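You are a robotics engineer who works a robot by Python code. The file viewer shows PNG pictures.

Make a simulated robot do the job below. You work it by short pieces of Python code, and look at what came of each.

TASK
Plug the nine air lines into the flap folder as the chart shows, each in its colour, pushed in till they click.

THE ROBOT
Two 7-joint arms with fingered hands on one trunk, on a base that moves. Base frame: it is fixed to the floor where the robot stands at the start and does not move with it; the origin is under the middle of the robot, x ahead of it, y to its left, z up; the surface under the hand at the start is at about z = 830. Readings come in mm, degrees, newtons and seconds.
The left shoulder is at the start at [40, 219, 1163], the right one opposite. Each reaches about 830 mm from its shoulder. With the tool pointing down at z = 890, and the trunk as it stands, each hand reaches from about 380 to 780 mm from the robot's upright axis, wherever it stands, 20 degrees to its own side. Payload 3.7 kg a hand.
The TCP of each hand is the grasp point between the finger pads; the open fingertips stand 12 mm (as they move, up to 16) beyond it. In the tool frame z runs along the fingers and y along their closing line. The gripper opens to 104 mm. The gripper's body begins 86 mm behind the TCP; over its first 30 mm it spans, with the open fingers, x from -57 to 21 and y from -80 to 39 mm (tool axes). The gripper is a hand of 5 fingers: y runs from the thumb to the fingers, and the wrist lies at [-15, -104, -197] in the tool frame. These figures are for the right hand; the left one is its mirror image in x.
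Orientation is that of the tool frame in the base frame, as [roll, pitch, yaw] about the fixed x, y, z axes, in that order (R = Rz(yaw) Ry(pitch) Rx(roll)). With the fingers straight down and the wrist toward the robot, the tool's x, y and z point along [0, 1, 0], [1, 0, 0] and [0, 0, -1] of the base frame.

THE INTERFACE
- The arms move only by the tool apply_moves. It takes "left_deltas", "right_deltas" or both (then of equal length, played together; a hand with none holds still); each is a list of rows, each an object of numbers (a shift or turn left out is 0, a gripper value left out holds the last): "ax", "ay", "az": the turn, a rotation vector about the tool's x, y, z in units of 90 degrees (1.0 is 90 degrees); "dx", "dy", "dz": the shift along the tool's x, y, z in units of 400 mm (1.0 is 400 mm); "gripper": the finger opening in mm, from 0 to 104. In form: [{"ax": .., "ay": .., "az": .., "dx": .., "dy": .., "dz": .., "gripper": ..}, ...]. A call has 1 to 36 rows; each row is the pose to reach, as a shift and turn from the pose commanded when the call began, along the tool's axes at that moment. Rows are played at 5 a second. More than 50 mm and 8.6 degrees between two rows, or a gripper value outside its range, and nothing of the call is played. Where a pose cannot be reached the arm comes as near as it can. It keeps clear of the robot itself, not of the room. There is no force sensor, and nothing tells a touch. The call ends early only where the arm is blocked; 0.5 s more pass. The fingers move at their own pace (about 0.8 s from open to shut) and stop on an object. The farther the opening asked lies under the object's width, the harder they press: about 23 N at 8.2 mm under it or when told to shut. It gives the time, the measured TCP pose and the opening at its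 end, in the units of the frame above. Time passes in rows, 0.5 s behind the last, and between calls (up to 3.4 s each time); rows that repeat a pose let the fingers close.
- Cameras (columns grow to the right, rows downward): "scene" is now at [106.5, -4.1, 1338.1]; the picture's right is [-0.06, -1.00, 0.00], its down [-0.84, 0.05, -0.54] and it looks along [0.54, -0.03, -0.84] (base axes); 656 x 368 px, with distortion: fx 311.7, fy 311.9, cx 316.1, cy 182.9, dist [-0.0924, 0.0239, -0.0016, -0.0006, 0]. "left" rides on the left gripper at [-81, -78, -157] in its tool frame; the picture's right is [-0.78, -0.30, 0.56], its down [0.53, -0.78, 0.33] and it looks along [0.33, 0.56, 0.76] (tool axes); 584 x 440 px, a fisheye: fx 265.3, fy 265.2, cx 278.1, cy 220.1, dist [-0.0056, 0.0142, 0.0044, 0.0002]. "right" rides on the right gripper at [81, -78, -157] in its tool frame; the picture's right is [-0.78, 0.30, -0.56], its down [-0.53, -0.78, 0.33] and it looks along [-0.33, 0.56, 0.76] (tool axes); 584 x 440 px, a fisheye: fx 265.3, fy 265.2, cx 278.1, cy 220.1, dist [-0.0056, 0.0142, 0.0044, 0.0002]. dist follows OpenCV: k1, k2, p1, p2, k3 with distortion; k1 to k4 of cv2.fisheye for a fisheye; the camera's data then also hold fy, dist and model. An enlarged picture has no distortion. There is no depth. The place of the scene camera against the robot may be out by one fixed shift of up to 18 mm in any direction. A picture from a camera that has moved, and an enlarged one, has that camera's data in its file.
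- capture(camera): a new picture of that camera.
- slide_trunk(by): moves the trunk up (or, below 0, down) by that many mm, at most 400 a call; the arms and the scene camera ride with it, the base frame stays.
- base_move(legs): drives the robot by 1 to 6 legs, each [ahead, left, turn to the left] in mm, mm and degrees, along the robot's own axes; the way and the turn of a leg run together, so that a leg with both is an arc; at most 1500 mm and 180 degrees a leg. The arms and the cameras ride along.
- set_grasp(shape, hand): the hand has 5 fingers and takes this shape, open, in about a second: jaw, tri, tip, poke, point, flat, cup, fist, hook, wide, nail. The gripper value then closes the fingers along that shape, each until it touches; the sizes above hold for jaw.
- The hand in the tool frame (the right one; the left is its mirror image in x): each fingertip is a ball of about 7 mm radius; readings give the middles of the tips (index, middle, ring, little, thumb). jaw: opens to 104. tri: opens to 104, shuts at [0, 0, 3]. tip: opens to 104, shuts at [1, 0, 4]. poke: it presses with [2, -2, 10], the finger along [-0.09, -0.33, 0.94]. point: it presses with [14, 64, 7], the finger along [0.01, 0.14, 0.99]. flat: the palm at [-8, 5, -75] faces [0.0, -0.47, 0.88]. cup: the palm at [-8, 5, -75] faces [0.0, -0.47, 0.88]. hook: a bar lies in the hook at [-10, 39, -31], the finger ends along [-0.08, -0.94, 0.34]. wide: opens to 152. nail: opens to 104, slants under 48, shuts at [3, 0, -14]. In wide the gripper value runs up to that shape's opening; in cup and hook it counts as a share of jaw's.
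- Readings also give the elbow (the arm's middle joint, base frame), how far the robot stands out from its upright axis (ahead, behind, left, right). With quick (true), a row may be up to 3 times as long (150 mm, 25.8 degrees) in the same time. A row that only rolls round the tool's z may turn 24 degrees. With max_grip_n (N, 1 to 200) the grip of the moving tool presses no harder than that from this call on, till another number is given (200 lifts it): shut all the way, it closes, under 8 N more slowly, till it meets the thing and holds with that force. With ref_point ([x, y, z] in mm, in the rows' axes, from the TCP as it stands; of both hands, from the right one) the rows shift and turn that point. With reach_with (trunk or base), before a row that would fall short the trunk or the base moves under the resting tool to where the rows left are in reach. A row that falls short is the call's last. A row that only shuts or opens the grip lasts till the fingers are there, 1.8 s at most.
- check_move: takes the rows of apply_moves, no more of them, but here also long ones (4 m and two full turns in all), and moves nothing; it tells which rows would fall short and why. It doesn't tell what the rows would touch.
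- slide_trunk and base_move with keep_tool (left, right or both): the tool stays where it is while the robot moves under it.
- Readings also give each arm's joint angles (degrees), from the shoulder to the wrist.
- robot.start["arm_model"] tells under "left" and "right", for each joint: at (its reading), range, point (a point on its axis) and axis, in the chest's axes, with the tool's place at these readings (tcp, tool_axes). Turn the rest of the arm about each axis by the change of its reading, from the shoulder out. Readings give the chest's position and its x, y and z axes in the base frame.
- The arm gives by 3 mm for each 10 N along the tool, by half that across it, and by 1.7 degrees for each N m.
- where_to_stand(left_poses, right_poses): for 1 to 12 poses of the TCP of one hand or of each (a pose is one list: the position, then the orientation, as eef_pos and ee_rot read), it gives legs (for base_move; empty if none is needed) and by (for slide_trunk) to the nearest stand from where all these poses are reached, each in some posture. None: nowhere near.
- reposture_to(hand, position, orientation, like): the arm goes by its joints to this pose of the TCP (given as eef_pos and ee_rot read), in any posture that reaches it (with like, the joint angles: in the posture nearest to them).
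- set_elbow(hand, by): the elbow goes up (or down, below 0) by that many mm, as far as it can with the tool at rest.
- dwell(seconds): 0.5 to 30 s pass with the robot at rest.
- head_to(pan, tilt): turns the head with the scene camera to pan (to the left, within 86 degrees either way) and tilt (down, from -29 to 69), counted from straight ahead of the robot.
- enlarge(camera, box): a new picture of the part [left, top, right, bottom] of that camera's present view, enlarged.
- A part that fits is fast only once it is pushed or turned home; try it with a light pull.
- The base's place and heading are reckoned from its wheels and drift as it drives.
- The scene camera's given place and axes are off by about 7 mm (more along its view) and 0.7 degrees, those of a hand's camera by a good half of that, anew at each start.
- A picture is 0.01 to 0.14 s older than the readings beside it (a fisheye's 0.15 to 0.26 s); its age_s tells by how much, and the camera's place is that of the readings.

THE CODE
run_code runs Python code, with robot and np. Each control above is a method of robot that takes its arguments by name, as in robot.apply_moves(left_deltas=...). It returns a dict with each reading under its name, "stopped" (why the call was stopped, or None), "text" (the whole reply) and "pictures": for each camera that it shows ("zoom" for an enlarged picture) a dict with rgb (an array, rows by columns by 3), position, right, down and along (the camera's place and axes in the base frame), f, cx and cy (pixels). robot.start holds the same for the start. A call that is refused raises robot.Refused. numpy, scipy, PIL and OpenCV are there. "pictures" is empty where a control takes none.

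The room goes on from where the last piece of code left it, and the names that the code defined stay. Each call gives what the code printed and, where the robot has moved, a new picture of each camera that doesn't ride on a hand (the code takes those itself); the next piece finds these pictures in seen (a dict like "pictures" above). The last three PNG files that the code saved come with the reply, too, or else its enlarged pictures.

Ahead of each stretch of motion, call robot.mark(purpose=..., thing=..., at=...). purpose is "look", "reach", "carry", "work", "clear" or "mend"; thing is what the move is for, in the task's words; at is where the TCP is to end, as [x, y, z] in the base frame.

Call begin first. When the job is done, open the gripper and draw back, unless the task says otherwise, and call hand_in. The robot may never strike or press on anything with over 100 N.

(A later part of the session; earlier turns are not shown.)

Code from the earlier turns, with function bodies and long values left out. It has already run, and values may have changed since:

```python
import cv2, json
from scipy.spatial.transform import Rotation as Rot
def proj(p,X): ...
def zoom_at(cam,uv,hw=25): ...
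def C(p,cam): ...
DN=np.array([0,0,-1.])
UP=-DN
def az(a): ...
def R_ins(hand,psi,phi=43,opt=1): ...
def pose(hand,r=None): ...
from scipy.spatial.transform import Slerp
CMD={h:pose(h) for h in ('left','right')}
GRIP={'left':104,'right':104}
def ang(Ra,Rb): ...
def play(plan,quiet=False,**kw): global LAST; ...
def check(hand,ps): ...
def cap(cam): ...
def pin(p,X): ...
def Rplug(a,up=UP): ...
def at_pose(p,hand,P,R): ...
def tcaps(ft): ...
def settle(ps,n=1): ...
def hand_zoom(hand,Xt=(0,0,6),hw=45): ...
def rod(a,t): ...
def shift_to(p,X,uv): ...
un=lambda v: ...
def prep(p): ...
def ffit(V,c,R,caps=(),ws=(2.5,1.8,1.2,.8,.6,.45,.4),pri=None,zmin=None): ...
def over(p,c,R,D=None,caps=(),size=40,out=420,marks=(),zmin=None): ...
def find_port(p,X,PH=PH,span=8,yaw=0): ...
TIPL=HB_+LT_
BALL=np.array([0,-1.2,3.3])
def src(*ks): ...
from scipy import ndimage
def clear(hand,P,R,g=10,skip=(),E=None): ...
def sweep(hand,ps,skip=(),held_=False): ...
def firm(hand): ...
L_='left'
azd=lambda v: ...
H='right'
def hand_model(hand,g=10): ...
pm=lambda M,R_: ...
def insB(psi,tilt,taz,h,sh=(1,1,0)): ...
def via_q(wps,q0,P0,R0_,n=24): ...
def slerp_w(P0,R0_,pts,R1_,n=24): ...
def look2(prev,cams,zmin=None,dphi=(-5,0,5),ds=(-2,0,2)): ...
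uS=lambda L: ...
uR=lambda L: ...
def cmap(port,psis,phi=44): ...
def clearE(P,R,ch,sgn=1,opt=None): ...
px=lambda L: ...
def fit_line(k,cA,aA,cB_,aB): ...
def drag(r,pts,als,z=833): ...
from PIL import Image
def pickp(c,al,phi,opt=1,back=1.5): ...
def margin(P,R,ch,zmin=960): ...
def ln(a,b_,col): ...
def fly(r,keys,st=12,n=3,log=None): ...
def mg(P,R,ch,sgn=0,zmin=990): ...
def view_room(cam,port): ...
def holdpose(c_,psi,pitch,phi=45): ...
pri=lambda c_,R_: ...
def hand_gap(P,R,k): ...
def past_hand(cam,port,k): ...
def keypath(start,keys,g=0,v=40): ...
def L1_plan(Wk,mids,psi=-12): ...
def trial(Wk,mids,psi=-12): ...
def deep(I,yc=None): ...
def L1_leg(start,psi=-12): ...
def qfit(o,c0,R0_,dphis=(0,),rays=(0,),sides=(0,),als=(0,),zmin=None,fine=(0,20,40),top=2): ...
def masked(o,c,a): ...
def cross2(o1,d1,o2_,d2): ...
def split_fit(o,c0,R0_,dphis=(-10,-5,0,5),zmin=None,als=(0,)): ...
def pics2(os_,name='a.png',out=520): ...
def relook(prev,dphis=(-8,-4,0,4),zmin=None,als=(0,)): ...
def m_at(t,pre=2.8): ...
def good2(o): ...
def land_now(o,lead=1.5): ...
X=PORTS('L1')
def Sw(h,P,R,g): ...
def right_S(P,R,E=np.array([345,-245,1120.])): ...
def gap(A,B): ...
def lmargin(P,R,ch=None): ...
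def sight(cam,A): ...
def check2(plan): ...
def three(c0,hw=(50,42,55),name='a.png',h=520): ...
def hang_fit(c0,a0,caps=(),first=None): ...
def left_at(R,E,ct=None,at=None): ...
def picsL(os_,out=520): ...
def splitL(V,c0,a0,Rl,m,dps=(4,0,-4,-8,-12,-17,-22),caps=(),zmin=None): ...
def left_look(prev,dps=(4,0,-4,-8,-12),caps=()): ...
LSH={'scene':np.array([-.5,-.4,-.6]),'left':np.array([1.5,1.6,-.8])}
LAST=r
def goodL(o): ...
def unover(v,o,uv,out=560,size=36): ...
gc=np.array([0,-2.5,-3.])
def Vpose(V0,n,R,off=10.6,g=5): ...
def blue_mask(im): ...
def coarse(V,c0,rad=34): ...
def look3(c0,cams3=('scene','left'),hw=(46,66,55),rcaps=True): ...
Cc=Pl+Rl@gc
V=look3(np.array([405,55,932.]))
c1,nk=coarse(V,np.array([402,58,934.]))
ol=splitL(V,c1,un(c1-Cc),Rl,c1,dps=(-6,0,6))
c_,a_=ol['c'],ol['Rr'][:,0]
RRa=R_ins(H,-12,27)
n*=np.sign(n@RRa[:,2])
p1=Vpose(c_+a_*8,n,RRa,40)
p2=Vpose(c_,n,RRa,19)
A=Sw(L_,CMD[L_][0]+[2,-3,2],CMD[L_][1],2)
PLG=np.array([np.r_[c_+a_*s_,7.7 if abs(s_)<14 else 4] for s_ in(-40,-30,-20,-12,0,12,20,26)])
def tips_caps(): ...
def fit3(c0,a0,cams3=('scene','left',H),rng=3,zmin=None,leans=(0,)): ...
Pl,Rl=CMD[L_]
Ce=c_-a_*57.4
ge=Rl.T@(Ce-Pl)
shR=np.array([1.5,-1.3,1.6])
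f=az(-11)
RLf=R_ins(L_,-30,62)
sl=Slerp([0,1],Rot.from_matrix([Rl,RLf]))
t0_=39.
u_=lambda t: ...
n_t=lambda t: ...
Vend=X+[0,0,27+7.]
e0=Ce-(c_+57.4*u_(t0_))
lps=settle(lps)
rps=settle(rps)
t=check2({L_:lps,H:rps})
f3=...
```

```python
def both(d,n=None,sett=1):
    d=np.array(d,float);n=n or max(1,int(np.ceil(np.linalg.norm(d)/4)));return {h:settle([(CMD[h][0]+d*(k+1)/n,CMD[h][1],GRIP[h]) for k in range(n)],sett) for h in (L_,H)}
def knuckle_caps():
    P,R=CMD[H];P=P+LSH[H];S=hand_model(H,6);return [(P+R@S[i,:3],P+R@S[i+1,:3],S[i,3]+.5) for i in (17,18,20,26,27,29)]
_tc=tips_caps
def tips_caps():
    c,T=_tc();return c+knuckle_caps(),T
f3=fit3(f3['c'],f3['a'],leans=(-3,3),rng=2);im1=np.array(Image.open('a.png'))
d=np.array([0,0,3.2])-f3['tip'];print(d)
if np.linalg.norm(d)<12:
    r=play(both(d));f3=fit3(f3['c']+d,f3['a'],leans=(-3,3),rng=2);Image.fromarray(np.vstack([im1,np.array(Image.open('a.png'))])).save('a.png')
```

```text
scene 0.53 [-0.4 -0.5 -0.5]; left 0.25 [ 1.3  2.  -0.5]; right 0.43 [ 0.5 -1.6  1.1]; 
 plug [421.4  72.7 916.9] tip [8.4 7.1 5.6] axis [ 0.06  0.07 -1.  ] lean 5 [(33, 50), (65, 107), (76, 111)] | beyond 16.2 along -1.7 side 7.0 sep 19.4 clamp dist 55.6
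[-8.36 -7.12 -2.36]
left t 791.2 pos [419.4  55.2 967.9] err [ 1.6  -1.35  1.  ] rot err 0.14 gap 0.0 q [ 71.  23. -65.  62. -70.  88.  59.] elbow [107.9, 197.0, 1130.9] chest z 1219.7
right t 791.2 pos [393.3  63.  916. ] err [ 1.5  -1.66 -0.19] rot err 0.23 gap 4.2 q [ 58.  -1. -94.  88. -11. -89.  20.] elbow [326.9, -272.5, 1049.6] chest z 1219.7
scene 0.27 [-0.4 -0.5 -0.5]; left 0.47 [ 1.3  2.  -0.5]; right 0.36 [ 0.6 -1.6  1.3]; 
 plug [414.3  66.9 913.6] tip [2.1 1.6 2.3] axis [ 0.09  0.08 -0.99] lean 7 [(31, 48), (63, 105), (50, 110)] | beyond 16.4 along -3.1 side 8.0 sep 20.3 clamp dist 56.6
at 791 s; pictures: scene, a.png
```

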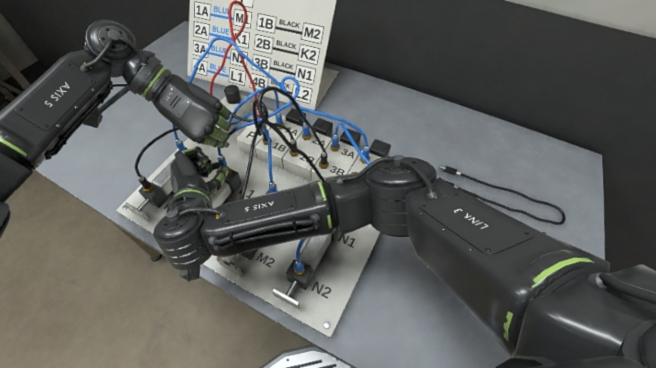

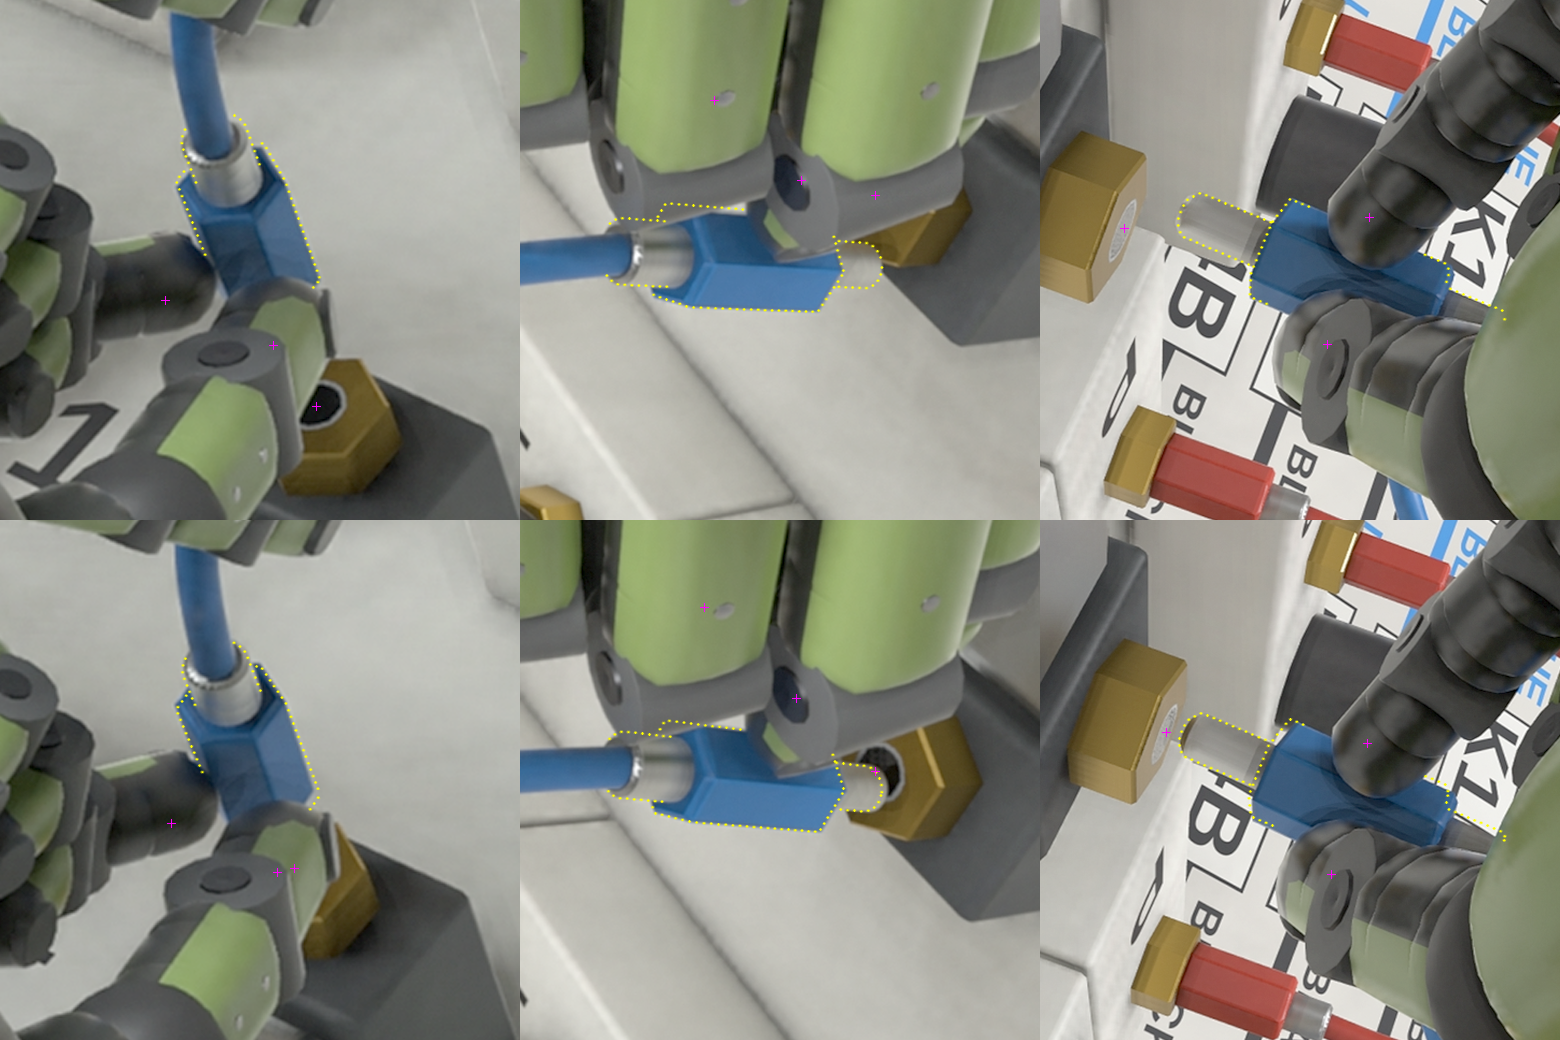

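```python
f3=fit3(f3['c'],f3['a'])
b=cap('scene');Image.fromarray(cv2.resize(b['rgb'],None,fx=2,fy=2,interpolation=cv2.INTER_CUBIC)).save('b.png')
zs=three(f3['c']+[0,0,15],hw=(90,70,100),name='c.png')
print(pose(H)[0],pose(L_)[0],LAST['right_elbow'] if 'right_elbow' in LAST else [k for k in LAST])
```

```text
scene 0.27 [-0.4 -0.5 -0.5]; left 0.46 [ 1.3  2.  -0.5]; right 0.36 [ 0.6 -1.6  1.3]; 
 plug [414.3  66.8 913.6] tip [2.1 1.6 2.3] axis [ 0.09  0.08 -0.99] lean 7 [(31, 48), (63, 105), (51, 110)] | beyond 16.4 along -3.1 side 8.0 sep 20.3 clamp dist 56.6
[393.3  63.  916. ] [419.4  55.2 967.9] [326.9, -272.5, 1049.6]
at 791 s; pictures: a.png, b.png, c.png
```

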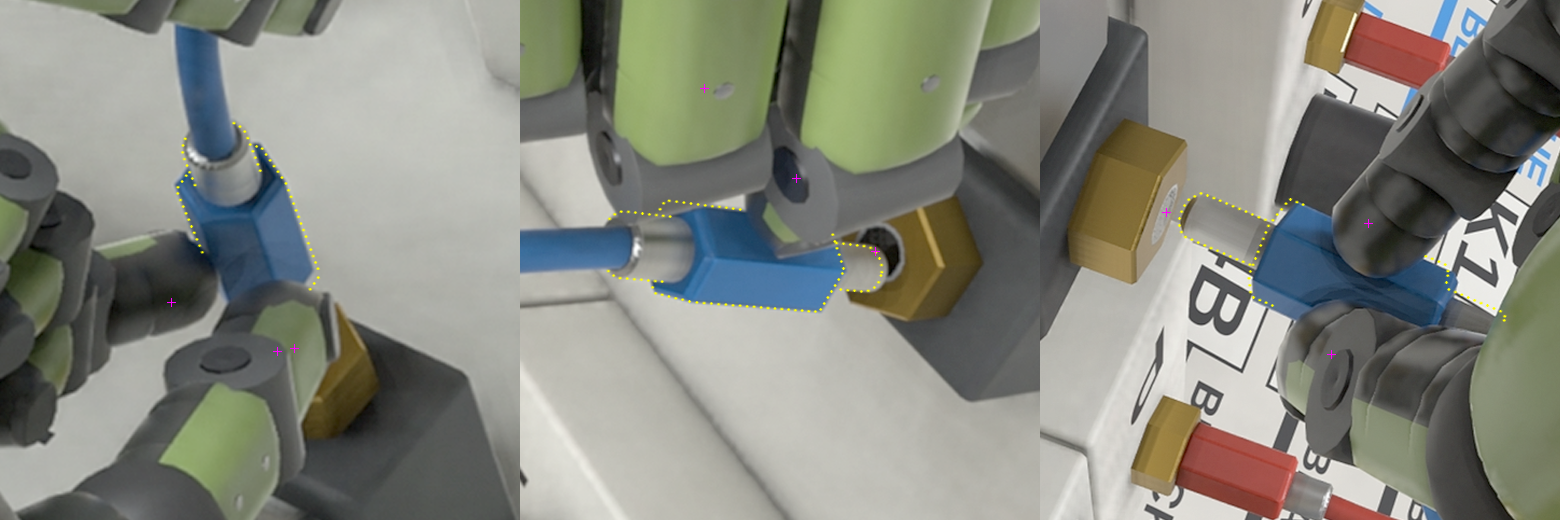

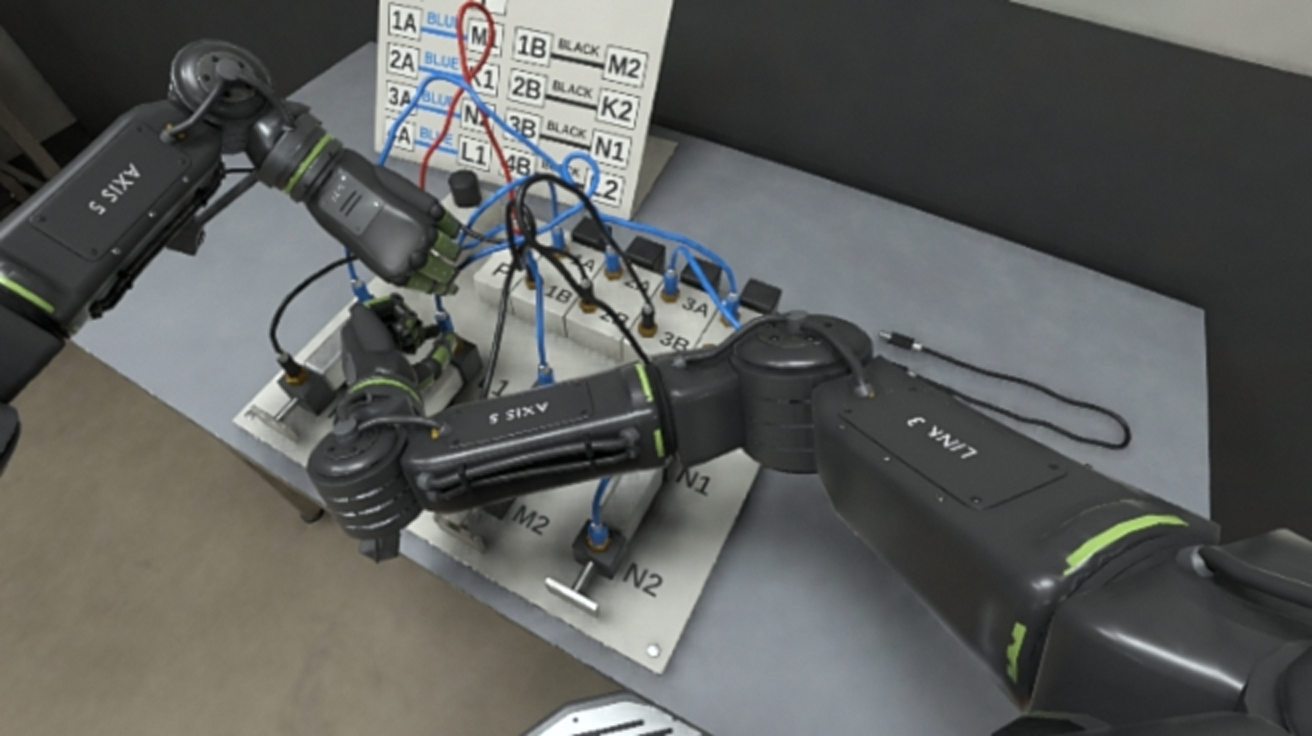

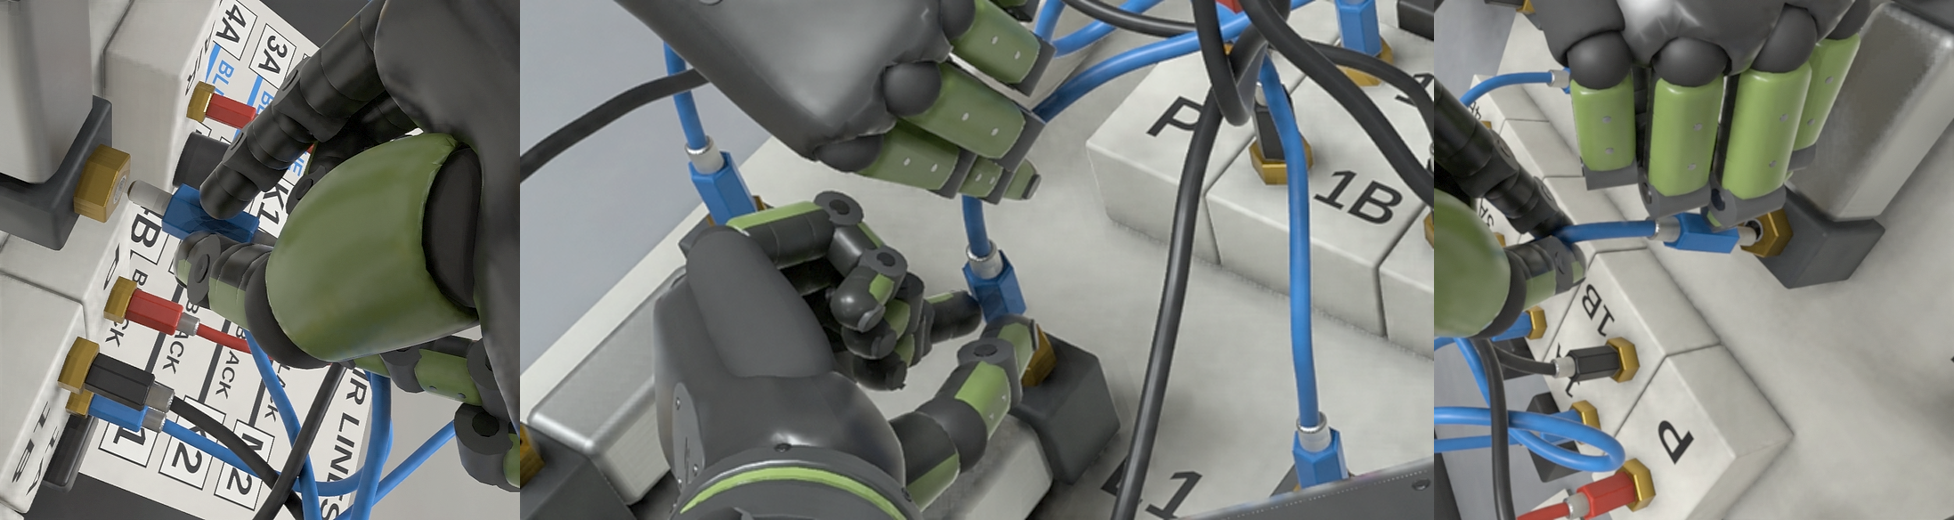

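```python
d=np.array([-2.1,-1.6,-.6])
robot.mark(purpose='carry',thing='blue air line plug to port L1',at=list(CMD[H][0]+d+[0,0,-6]))
pl=both(d);print(check2(pl))
play(pl)
f3=fit3(f3['c']+d,f3['a'])
print(LAST['right_elbow'])
```

```text
every row is in reach
left 
left t 791.8 pos [416.9  52.3 969. ] err [ 1.2  -2.65  2.7 ] rot err 0.14 gap 0.0 q [ 70.  23. -65.  63. -70.  88.  60.] elbow [105.7, 200.5, 1127.1] chest z 1219.7
right t 791.8 pos [390.8  62.  915.9] err [ 1.1  -1.06  0.31] rot err 0.10 gap 5.5 q [ 58.  -1. -94.  88. -12. -89.  20.] elbow [329.4, -272.2, 1045.7] chest z 1219.7
scene 0.25 [-0.4 -0.5 -0.5]; left 0.61 [ 4.4  2.9 -0.1]; right 0.35 [ 0.6 -1.1  1.8]; 
 plug [412.2  64.1 913.4] tip [-0.8 -1.8  2. ] axis [ 0.06  0.06 -1.  ] lean 5 [(36, 55), (65, 107), (67, 113)] | beyond 17.5 along -2.7 side 7.1 sep 19.0 clamp dist 56.1
[329.4, -272.2, 1045.7]
at 792 s; pictures: scene, a.png
```

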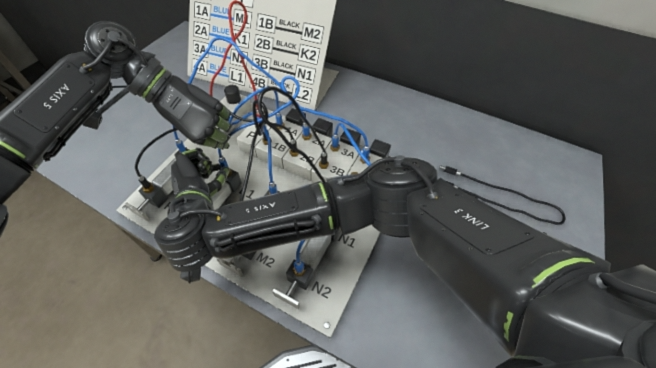

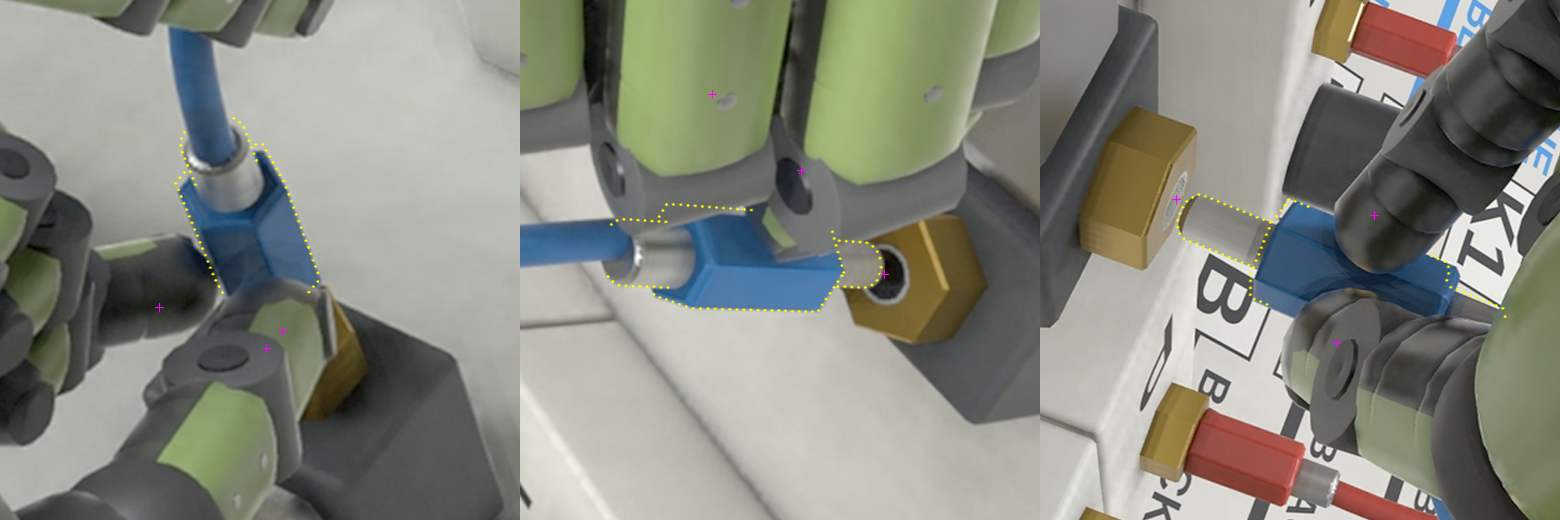

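```python
d=np.array([.7,1.4,-1.2])
play(both(d))
f3=fit3(f3['c']+d,f3['a'])
print(LAST['right_elbow'])
```

```text
left t 792.4 pos [417.8  54.  966.7] err [ 1.4  -2.35  1.6 ] rot err 0.22 gap 0.0 q [ 70.  23. -65.  62. -70.  88.  59.] elbow [105.4, 200.3, 1126.3] chest z 1219.7
right t 792.4 pos [392.   63.4 914.2] err [ 1.6  -1.06 -0.19] rot err 0.20 gap 6.2 q [ 57.  -1. -94.  88. -12. -89.  20.] elbow [322.8, -271.0, 1047.5] chest z 1219.7
scene 0.27 [-0.4 -0.5 -0.5]; left 0.59 [ 0.7  0.7 -0.1]; right 0.34 [ 0.8 -2.3  1.7]; 
 plug [411.5  64.3 912.5] tip [-1.  -2.1  1.1] axis [ 0.08  0.04 -1.  ] lean 5 [(31, 50), (62, 102), (67, 113)] | beyond 15.9 along -2.7 side 6.3 sep 19.8 clamp dist 55.7
[322.8, -271.0, 1047.5]
at 792 s; pictures: scene, a.png
```

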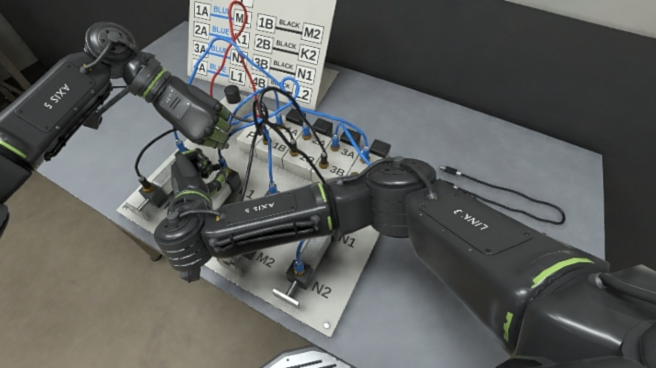

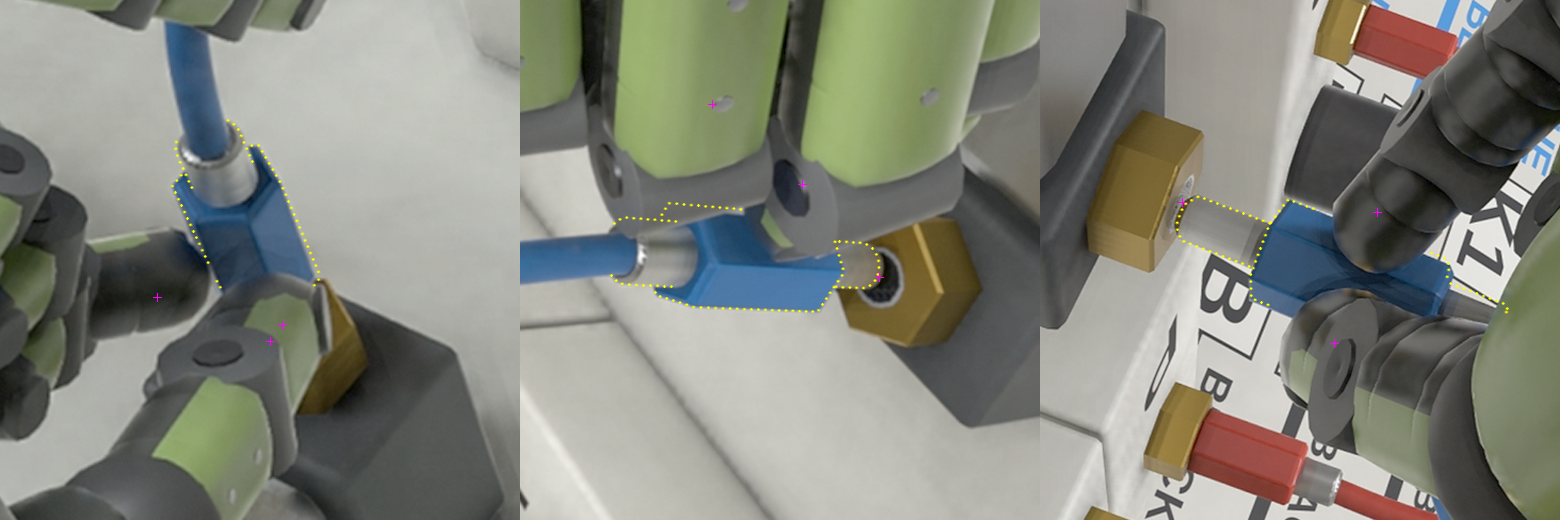

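```python
d=np.array([.9,1.9,0])
play(both(d))
f3=fit3(f3['c']+d,f3['a'])
print(LAST['right_elbow'])
if np.linalg.norm(f3['tip'][:2])<1.3:
    d=np.array([-f3['tip'][0]*.5,-f3['tip'][1]*.5,-6.5])
    play(both(d,n=3))
    Image.open('a.png').save('b.png')
    f3=fit3(f3['c']+d*.9,f3['a'],zmin=X[2])
```

```text
left t 793.1 pos [418.5  55.7 966.8] err [ 1.2  -2.55  1.7 ] rot err 0.20 gap 0.0 q [ 71.  23. -65.  62. -70.  88.  58.] elbow [105.4, 200.2, 1126.8] chest z 1219.7
right t 793.1 pos [392.9  64.3 914.8] err [ 1.6  -2.06  0.41] rot err 0.22 gap 6.5 q [ 58.  -2. -94.  87. -12. -88.  20.] elbow [324.5, -269.4, 1047.4] chest z 1219.7
scene 0.32 [-0.4 -0.5 -0.5]; left 0.4 [ 0.7  0.7 -0.1]; right 0.33 [ 0.8 -2.3  1.7]; 
 plug [413.7  67.  912.2] tip [1.  2.1 0.9] axis [ 0.07  0.09 -0.99] lean 7 [(14, 51), (68, 108), (77, 113)] | beyond 17.1 along -3.2 side 7.3 sep 19.8 clamp dist 56.0
[324.5, -269.4, 1047.4]
at 793 s; pictures: scene, a.png
```

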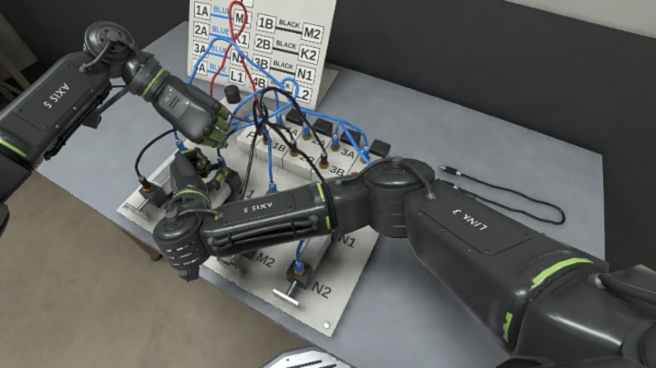

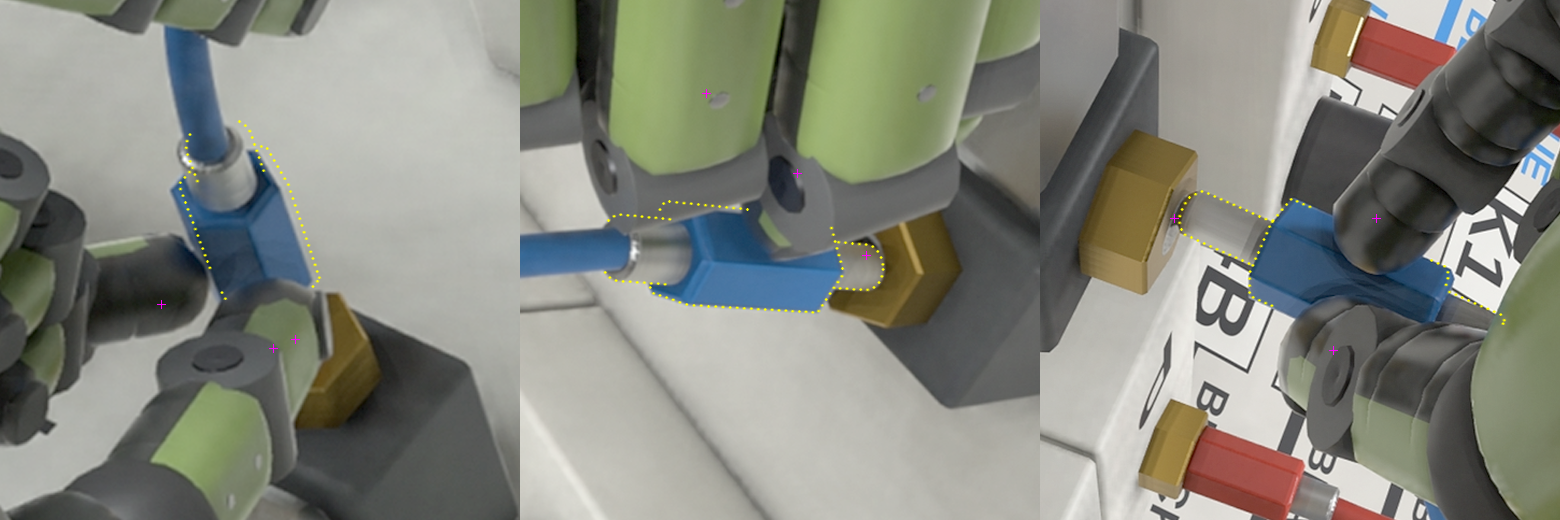

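```python
d=np.array([-.5,-.8,-3.2])
play(both(d,n=2))
f3=fit3(f3['c']+d,f3['a'],zmin=X[2])
print(LAST['right_elbow'])
```

```text
left t 794.0 pos [417.5  55.  963.3] err [ 0.7  -2.45  1.4 ] rot err 0.10 gap 0.0 q [ 70.  23. -65.  62. -70.  88.  58.] elbow [107.2, 198.0, 1126.3] chest z 1219.7
right t 794.0 pos [392.2  63.1 910.8] err [ 1.4  -2.46 -0.39] rot err 0.22 gap 5.7 q [ 57.  -2. -94.  87. -12. -88.  21.] elbow [324.9, -269.6, 1046.5] chest z 1219.7
scene 0.26 [-0.4 -0.5 -0.5]; left 0.45 [ 0.7  0.7 -0.1]; right 0.33 [ 0.8 -2.3  1.7]; 
 plug [412.1  65.5 909.5] tip [-0.3 -0.4 -1.8] axis [ 0.09  0.05 -0.99] lean 6 [(40, 46), (57, 92), (68, 96)] | beyond 16.1 along -2.9 side 6.9 sep 18.9 clamp dist 55.5
[324.9, -269.6, 1046.5]
at 794 s; pictures: scene, a.png
```

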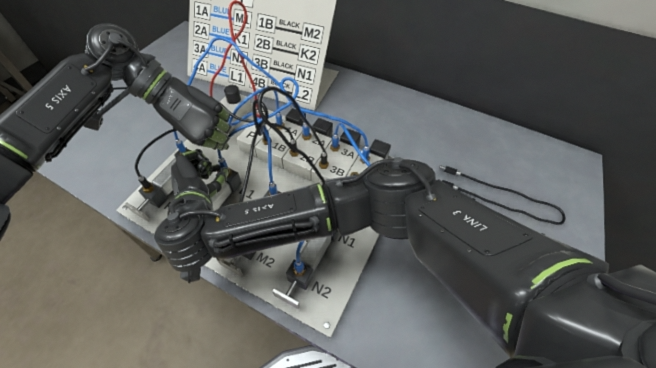

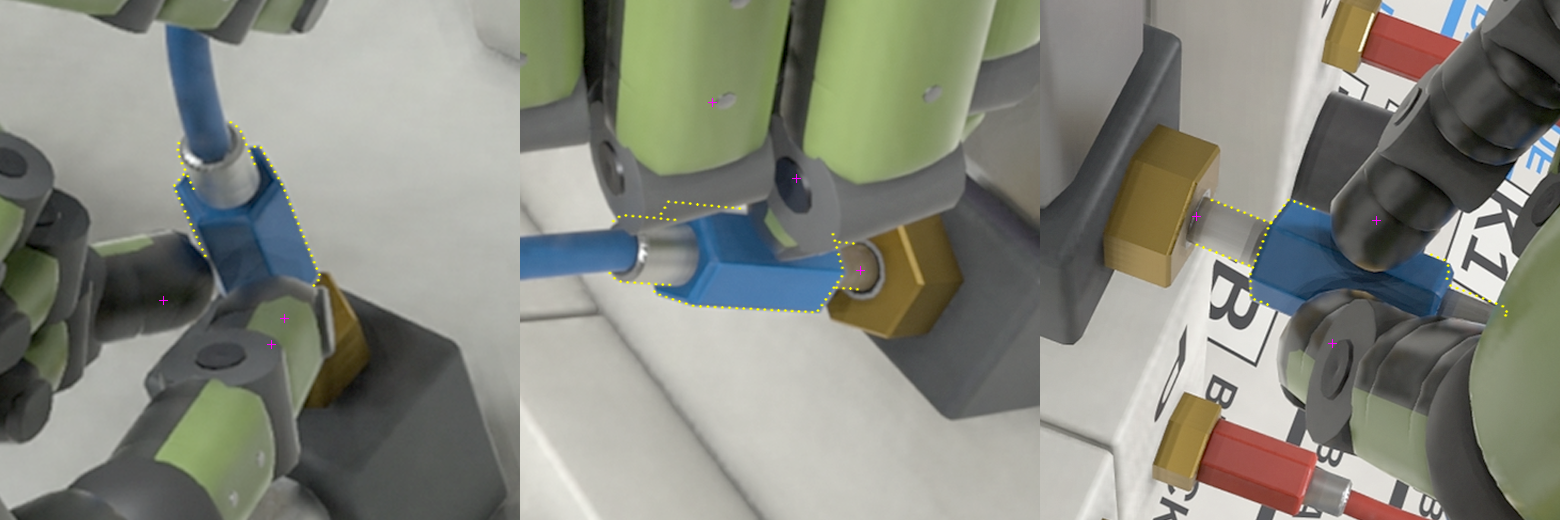

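```python
print(X)
d=np.array([1.2,.7,-4.6])
play(both(d,n=2))
f3=fit3(f3['c']+d*.8,f3['a'],zmin=X[2])
print(LAST['right_elbow'])
```

```text
[414.71  67.38 884.57]
left t 795.0 pos [419.5  55.6 960.6] err [ 1.5  -2.55  3.3 ] rot err 0.20 gap 0.0 q [ 70.  22. -65.  61. -70.  88.  58.] elbow [109.0, 195.4, 1123.5] chest z 1219.7
right t 795.0 pos [392.4  64.6 907.4] err [ 0.4  -1.66  0.81] rot err 0.22 gap 6.6 q [ 57.  -2. -94.  86. -12. -88.  21.] elbow [320.3, -271.2, 1045.3] chest z 1219.7
scene 0.25 [-0.4 -0.5 -0.5]; left 0.44 [ 0.7  0.7 -0.1]; right 0.35 [ 0.7 -1.4  3. ]; 
 plug [412.1  66.3 907.6] tip [-0.1  0.2 -3.7] axis [ 0.09  0.05 -0.99] lean 6 [(41, 48), (56, 88), (49, 87)] | beyond 15.2 along -1.5 side 6.0 sep 18.9 clamp dist 52.9
[320.3, -271.2, 1045.3]
at 795 s; pictures: scene, a.png
```

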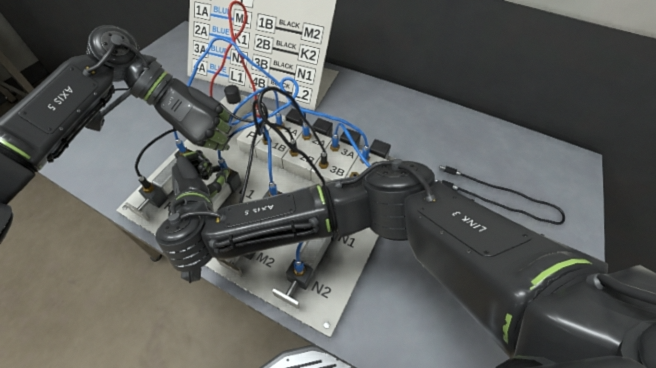

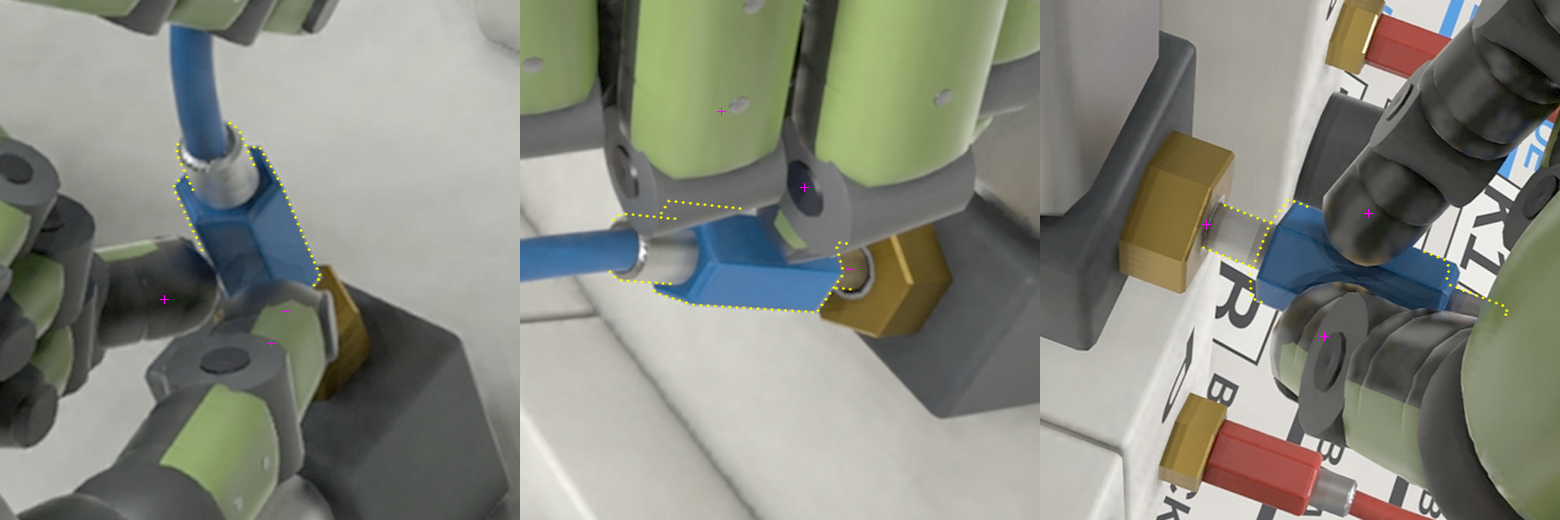

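```python
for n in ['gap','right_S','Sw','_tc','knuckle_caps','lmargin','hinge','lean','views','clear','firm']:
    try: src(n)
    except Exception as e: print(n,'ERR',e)
print(BALL,gc,LSH,np.array(LAST['right_fingertips']))
```

```text
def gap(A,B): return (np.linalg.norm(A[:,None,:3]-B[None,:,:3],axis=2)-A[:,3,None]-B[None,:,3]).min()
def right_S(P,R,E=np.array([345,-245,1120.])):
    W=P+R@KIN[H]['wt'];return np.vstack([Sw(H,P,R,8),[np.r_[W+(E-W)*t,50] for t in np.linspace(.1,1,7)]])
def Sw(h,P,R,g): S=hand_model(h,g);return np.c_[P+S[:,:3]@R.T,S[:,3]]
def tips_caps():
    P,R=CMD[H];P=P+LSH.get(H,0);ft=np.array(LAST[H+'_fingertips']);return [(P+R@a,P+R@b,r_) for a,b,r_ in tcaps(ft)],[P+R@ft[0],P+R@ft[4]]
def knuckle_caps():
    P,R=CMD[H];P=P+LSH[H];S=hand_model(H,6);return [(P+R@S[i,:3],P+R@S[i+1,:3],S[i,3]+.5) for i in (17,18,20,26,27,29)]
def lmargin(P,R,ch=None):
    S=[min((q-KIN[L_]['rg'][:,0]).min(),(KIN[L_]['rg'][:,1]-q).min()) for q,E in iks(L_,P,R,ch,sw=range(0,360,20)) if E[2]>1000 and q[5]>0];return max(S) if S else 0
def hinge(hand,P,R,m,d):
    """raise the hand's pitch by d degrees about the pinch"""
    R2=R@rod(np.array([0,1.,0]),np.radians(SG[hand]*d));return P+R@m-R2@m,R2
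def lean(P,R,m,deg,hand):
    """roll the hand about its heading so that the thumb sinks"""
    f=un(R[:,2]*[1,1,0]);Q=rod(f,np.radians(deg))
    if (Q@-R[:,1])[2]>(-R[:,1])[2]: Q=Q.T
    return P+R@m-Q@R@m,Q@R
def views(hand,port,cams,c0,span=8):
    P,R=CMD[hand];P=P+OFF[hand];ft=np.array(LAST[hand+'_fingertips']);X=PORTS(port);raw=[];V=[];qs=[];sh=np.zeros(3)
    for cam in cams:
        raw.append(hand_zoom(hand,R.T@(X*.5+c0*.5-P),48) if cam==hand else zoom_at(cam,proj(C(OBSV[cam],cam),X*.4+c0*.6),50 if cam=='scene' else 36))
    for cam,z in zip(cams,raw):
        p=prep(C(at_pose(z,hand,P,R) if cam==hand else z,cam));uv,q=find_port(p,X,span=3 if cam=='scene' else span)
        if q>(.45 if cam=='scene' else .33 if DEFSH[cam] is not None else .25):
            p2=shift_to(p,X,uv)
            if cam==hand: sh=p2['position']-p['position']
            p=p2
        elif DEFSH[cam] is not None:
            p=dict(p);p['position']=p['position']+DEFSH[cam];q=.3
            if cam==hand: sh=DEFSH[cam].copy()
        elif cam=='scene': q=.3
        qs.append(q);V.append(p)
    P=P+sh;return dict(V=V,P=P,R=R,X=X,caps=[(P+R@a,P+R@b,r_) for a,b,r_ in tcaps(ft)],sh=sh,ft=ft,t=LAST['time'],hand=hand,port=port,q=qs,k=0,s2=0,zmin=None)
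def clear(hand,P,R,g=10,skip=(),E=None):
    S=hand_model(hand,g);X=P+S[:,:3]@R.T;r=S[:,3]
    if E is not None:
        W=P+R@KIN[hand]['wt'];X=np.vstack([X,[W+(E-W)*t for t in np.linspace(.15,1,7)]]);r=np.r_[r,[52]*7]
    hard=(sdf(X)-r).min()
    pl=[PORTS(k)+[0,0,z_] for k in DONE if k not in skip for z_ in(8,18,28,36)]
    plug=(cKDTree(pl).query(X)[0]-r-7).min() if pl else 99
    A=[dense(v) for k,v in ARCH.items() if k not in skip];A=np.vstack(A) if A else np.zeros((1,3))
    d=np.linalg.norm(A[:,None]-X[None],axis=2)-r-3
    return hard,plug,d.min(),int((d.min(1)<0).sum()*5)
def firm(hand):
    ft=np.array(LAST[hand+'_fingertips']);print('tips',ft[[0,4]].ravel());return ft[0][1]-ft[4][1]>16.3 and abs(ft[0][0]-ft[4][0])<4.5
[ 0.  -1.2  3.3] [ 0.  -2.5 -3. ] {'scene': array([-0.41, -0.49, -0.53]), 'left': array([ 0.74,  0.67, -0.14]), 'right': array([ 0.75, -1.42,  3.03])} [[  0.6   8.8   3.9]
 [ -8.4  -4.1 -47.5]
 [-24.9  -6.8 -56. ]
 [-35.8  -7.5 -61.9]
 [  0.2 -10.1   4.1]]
at 795 s; pictures: none, as the robot has not moved
```

```python
P,R=CMD[H];sh=np.array([.8,-1.5,2.2]);c=f3['c'];a=f3['a']
SL=Sw(L_,*CMD[L_],3)
print('now gap',gap(SL,Sw(H,P,R,6)).round(1))
for psi,phi in [(-12,27),(-12,31),(-14,30),(-8,30),(-18,30)]:
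    R2=R_ins(H,psi,phi);Pt=c-a*4-R2@BALL-sh
    print(psi,phi,Pt.round(1),(Pt-P).round(1),'hands',gap(SL,Sw(H,Pt,R2,21)).round(1),gap(SL,Sw(H,Pt,R2,10)).round(1),'clear',np.round(clear(H,Pt+sh,R2,21),1),'home',np.round(clear(H,Pt+sh-[0,0,14],R2,10),1))
print(ang(R,R_ins(H,-12,27)))
```

```text
now gap 29.4
-12 27 [408.3  69.4 910.9] [16.3  3.1  4.3] hands 12.0 14.4 clear [24.5 48.6 34.4  0. ] home [12.2 38.  27.6  0. ]
-12 31 [408.4  69.3 911.1] [16.4  3.1  4.5] hands 6.9 9.0 clear [27.7 54.4 34.9  0. ] home [13.1 43.7 28.1  0. ]
-14 30 [408.5  69.4 911. ] [16.5  3.2  4.4] hands 7.3 9.5 clear [27.5 55.7 39.   0. ] home [12.8 45.4 32.5  0. ]
-8 30 [408.3  69.2 911. ] [16.3  2.9  4.4] hands 9.8 12.1 clear [27.5 46.3 26.5  0. ] home [13.1 36.7 19.3  0. ]
-18 30 [408.6  69.6 911. ] [16.6  3.3  4.4] hands 5.7 7.8 clear [27.6 61.7 47.3  0. ] home [12.8 52.2 41.7  0. ]
0.0
at 795 s; pictures: none, as the robot has not moved
```

```python
R2=R_ins(H,-12,28);Pt=c-a*4-R2@BALL-sh;f=un(R2[:,2]*[1,1,0]);y=R2[:,1];D=Pt-P;df=D@f;dy=D@y
print(df,dy)
ps=[(P+y*dy*.4+[0,0,1],R,14.),(P+y*dy*.8+f*1.5+[0,0,2.5],R2,21.),(P+y*dy+f*6+[0,0,D[2]],R2,21.),(Pt-f*5,R2,21.),(Pt-f*1.,R2,21.),(Pt-f*1.,R2,21.)]
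pl={H:ps};print(check2(pl))
robot.mark(purpose='reach',thing='blue air line plug in the mouth of port L1',at=list(Pt))
play(pl)
f3=fit3(f3['c'],f3['a'],zmin=X[2]);print(LAST['right_elbow'],np.array(LAST['right_fingertips'])[[0,4]].ravel())
```

```text
15.334037003261859 6.42661263033774
every row is in reach
right 
right t 796.6 pos [407.9  68.8 912.2] err [ 0.54 -0.77  1.26] rot err 0.44 gap 22.3 q [ 58.  -1. -92.  85. -10. -85.  20.] elbow [327.8, -273.1, 1047.0] chest z 1219.7
scene 0.04 [-0.4 -0.5 -0.5]; left 0.0 [ 0.7  0.7 -0.1]; right 0.32 [ 0.7 -1.4  3. ]; 
 plug [411.1  65.9 909.1] tip [-1.   0.  -2.2] axis [ 0.1   0.06 -0.99] lean 6 [(31, 45), (3, 33), (124, 168)] | beyond -0.1 along -2.9 side -1.8 sep 35.9 clamp dist 51.6
[327.8, -273.1, 1047.0] [ -0.1  18.    4.5   0.5 -17.9   3. ]
at 797 s; pictures: scene, a.png
```

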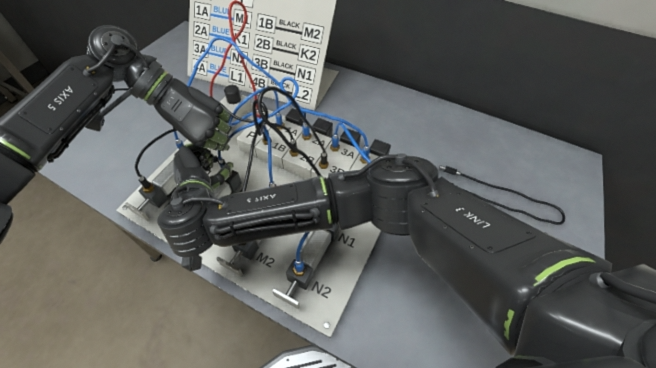

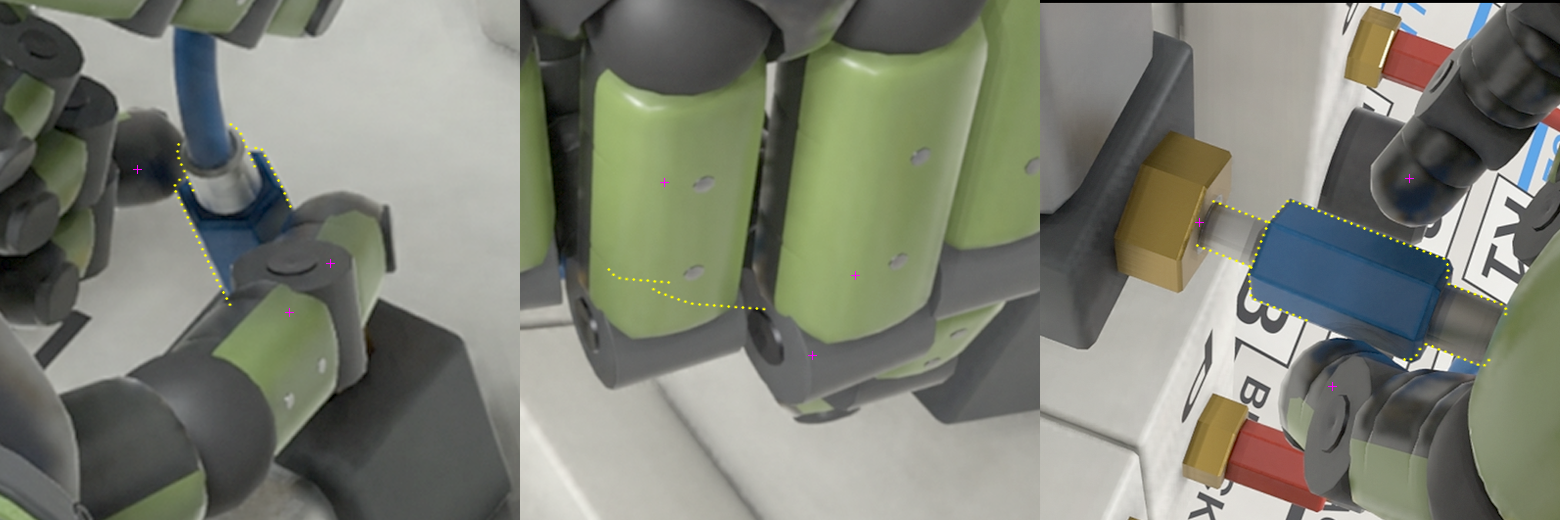

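```python
P,R=CMD[H];P1=P-y*1.3+f*.8
robot.mark(purpose='reach',thing='blue air line plug in the mouth of port L1',at=list(P1))
play({H:[(P1,R,21.),(P1,R,0),(P1,R,0)]},max_grip_n=200)
print(firm(H));base=pose(H)[0]-CMD[H][0];print(base)
f3=fit3(f3['c'],f3['a'],zmin=X[2],cams3=('scene',H));print(LAST['right_elbow'])
```

```text
right t 798.3 pos [410.7  65.  909.1] err [ 2.83 -3.13 -1.84] rot err 0.37 gap 9.9 q [ 58.  -0. -92.  85. -11. -85.  20.] elbow [326.5, -277.2, 1047.7] chest z 1219.7
tips [  0.9   9.9   3.    0.7 -10.7   1.9]
True
[ 2.83 -3.13 -1.84]
scene 0.21 [-0.4 -0.5 -0.5]; right 0.29 [ 0.7 -1.4  3. ]; 
 plug [412.2  69.1 908.6] tip [ 0.1  1.8 -2.7] axis [ 0.1  0.  -1. ] lean 6 [(23, 37), (84, 123)] | beyond 0.9 along -3.7 side 3.4 sep 20.6 clamp dist 52.3
[326.5, -277.2, 1047.7]
at 798 s; pictures: scene, a.png
```

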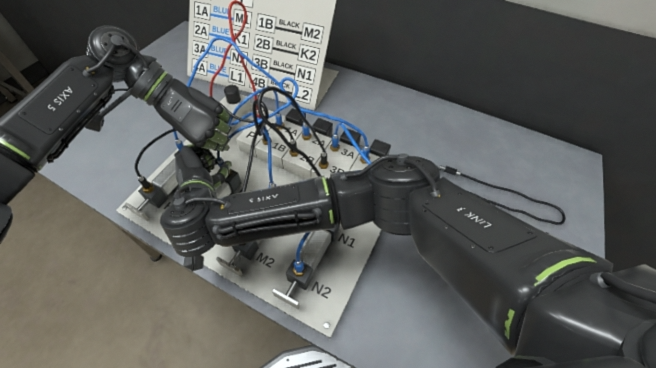

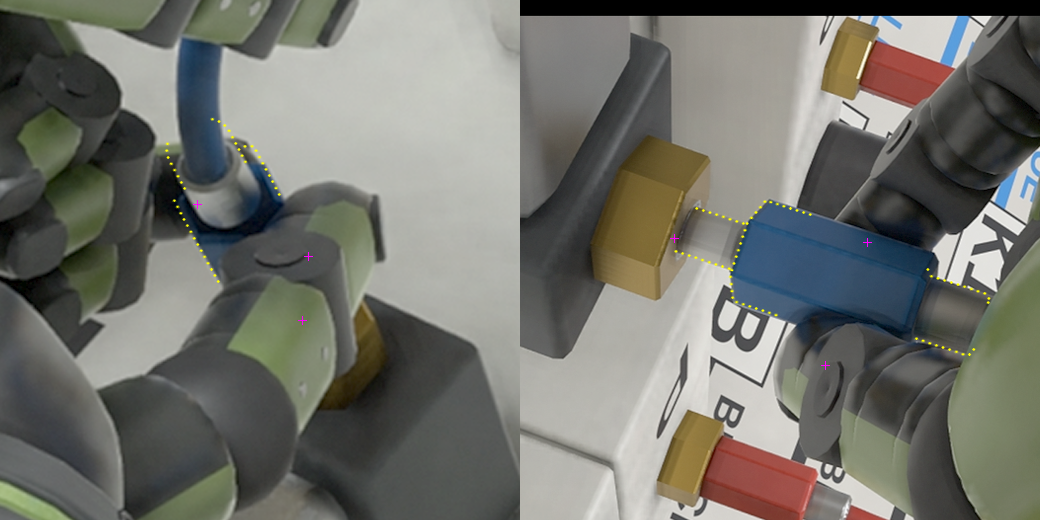

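```python
P,R=CMD[H];mid=f3['c']*.7+X*.3
p=prep(C(at_pose(hand_zoom(H,R.T@(mid-P),55),H,P,R),H));uv,q=find_port(p,X,span=7);p2=shift_to(p,X,uv);print(q,p2['position']-p['position'])
LSH[H]=p2['position']-p['position']
f3=fit3(f3['c'],f3['a'],zmin=X[2],cams3=('scene',H))
zs=three(f3['c']+[0,0,10],hw=(75,50,100),name='c.png')
```

```text
0.2893289625644684 [ 1.1  -3.3   1.73]
scene 0.22 [-0.4 -0.5 -0.5]; right 0.29 [ 1.1 -3.3  1.7]; 
 plug [410.   66.6 907.7] tip [-1.8 -0.6 -3.6] axis [ 0.11  0.01 -0.99] lean 6 [(30, 37), (87, 126)] | beyond -1.4 along -3.0 side 2.3 sep 20.6 clamp dist 53.1
at 798 s; pictures: a.png, c.png
```

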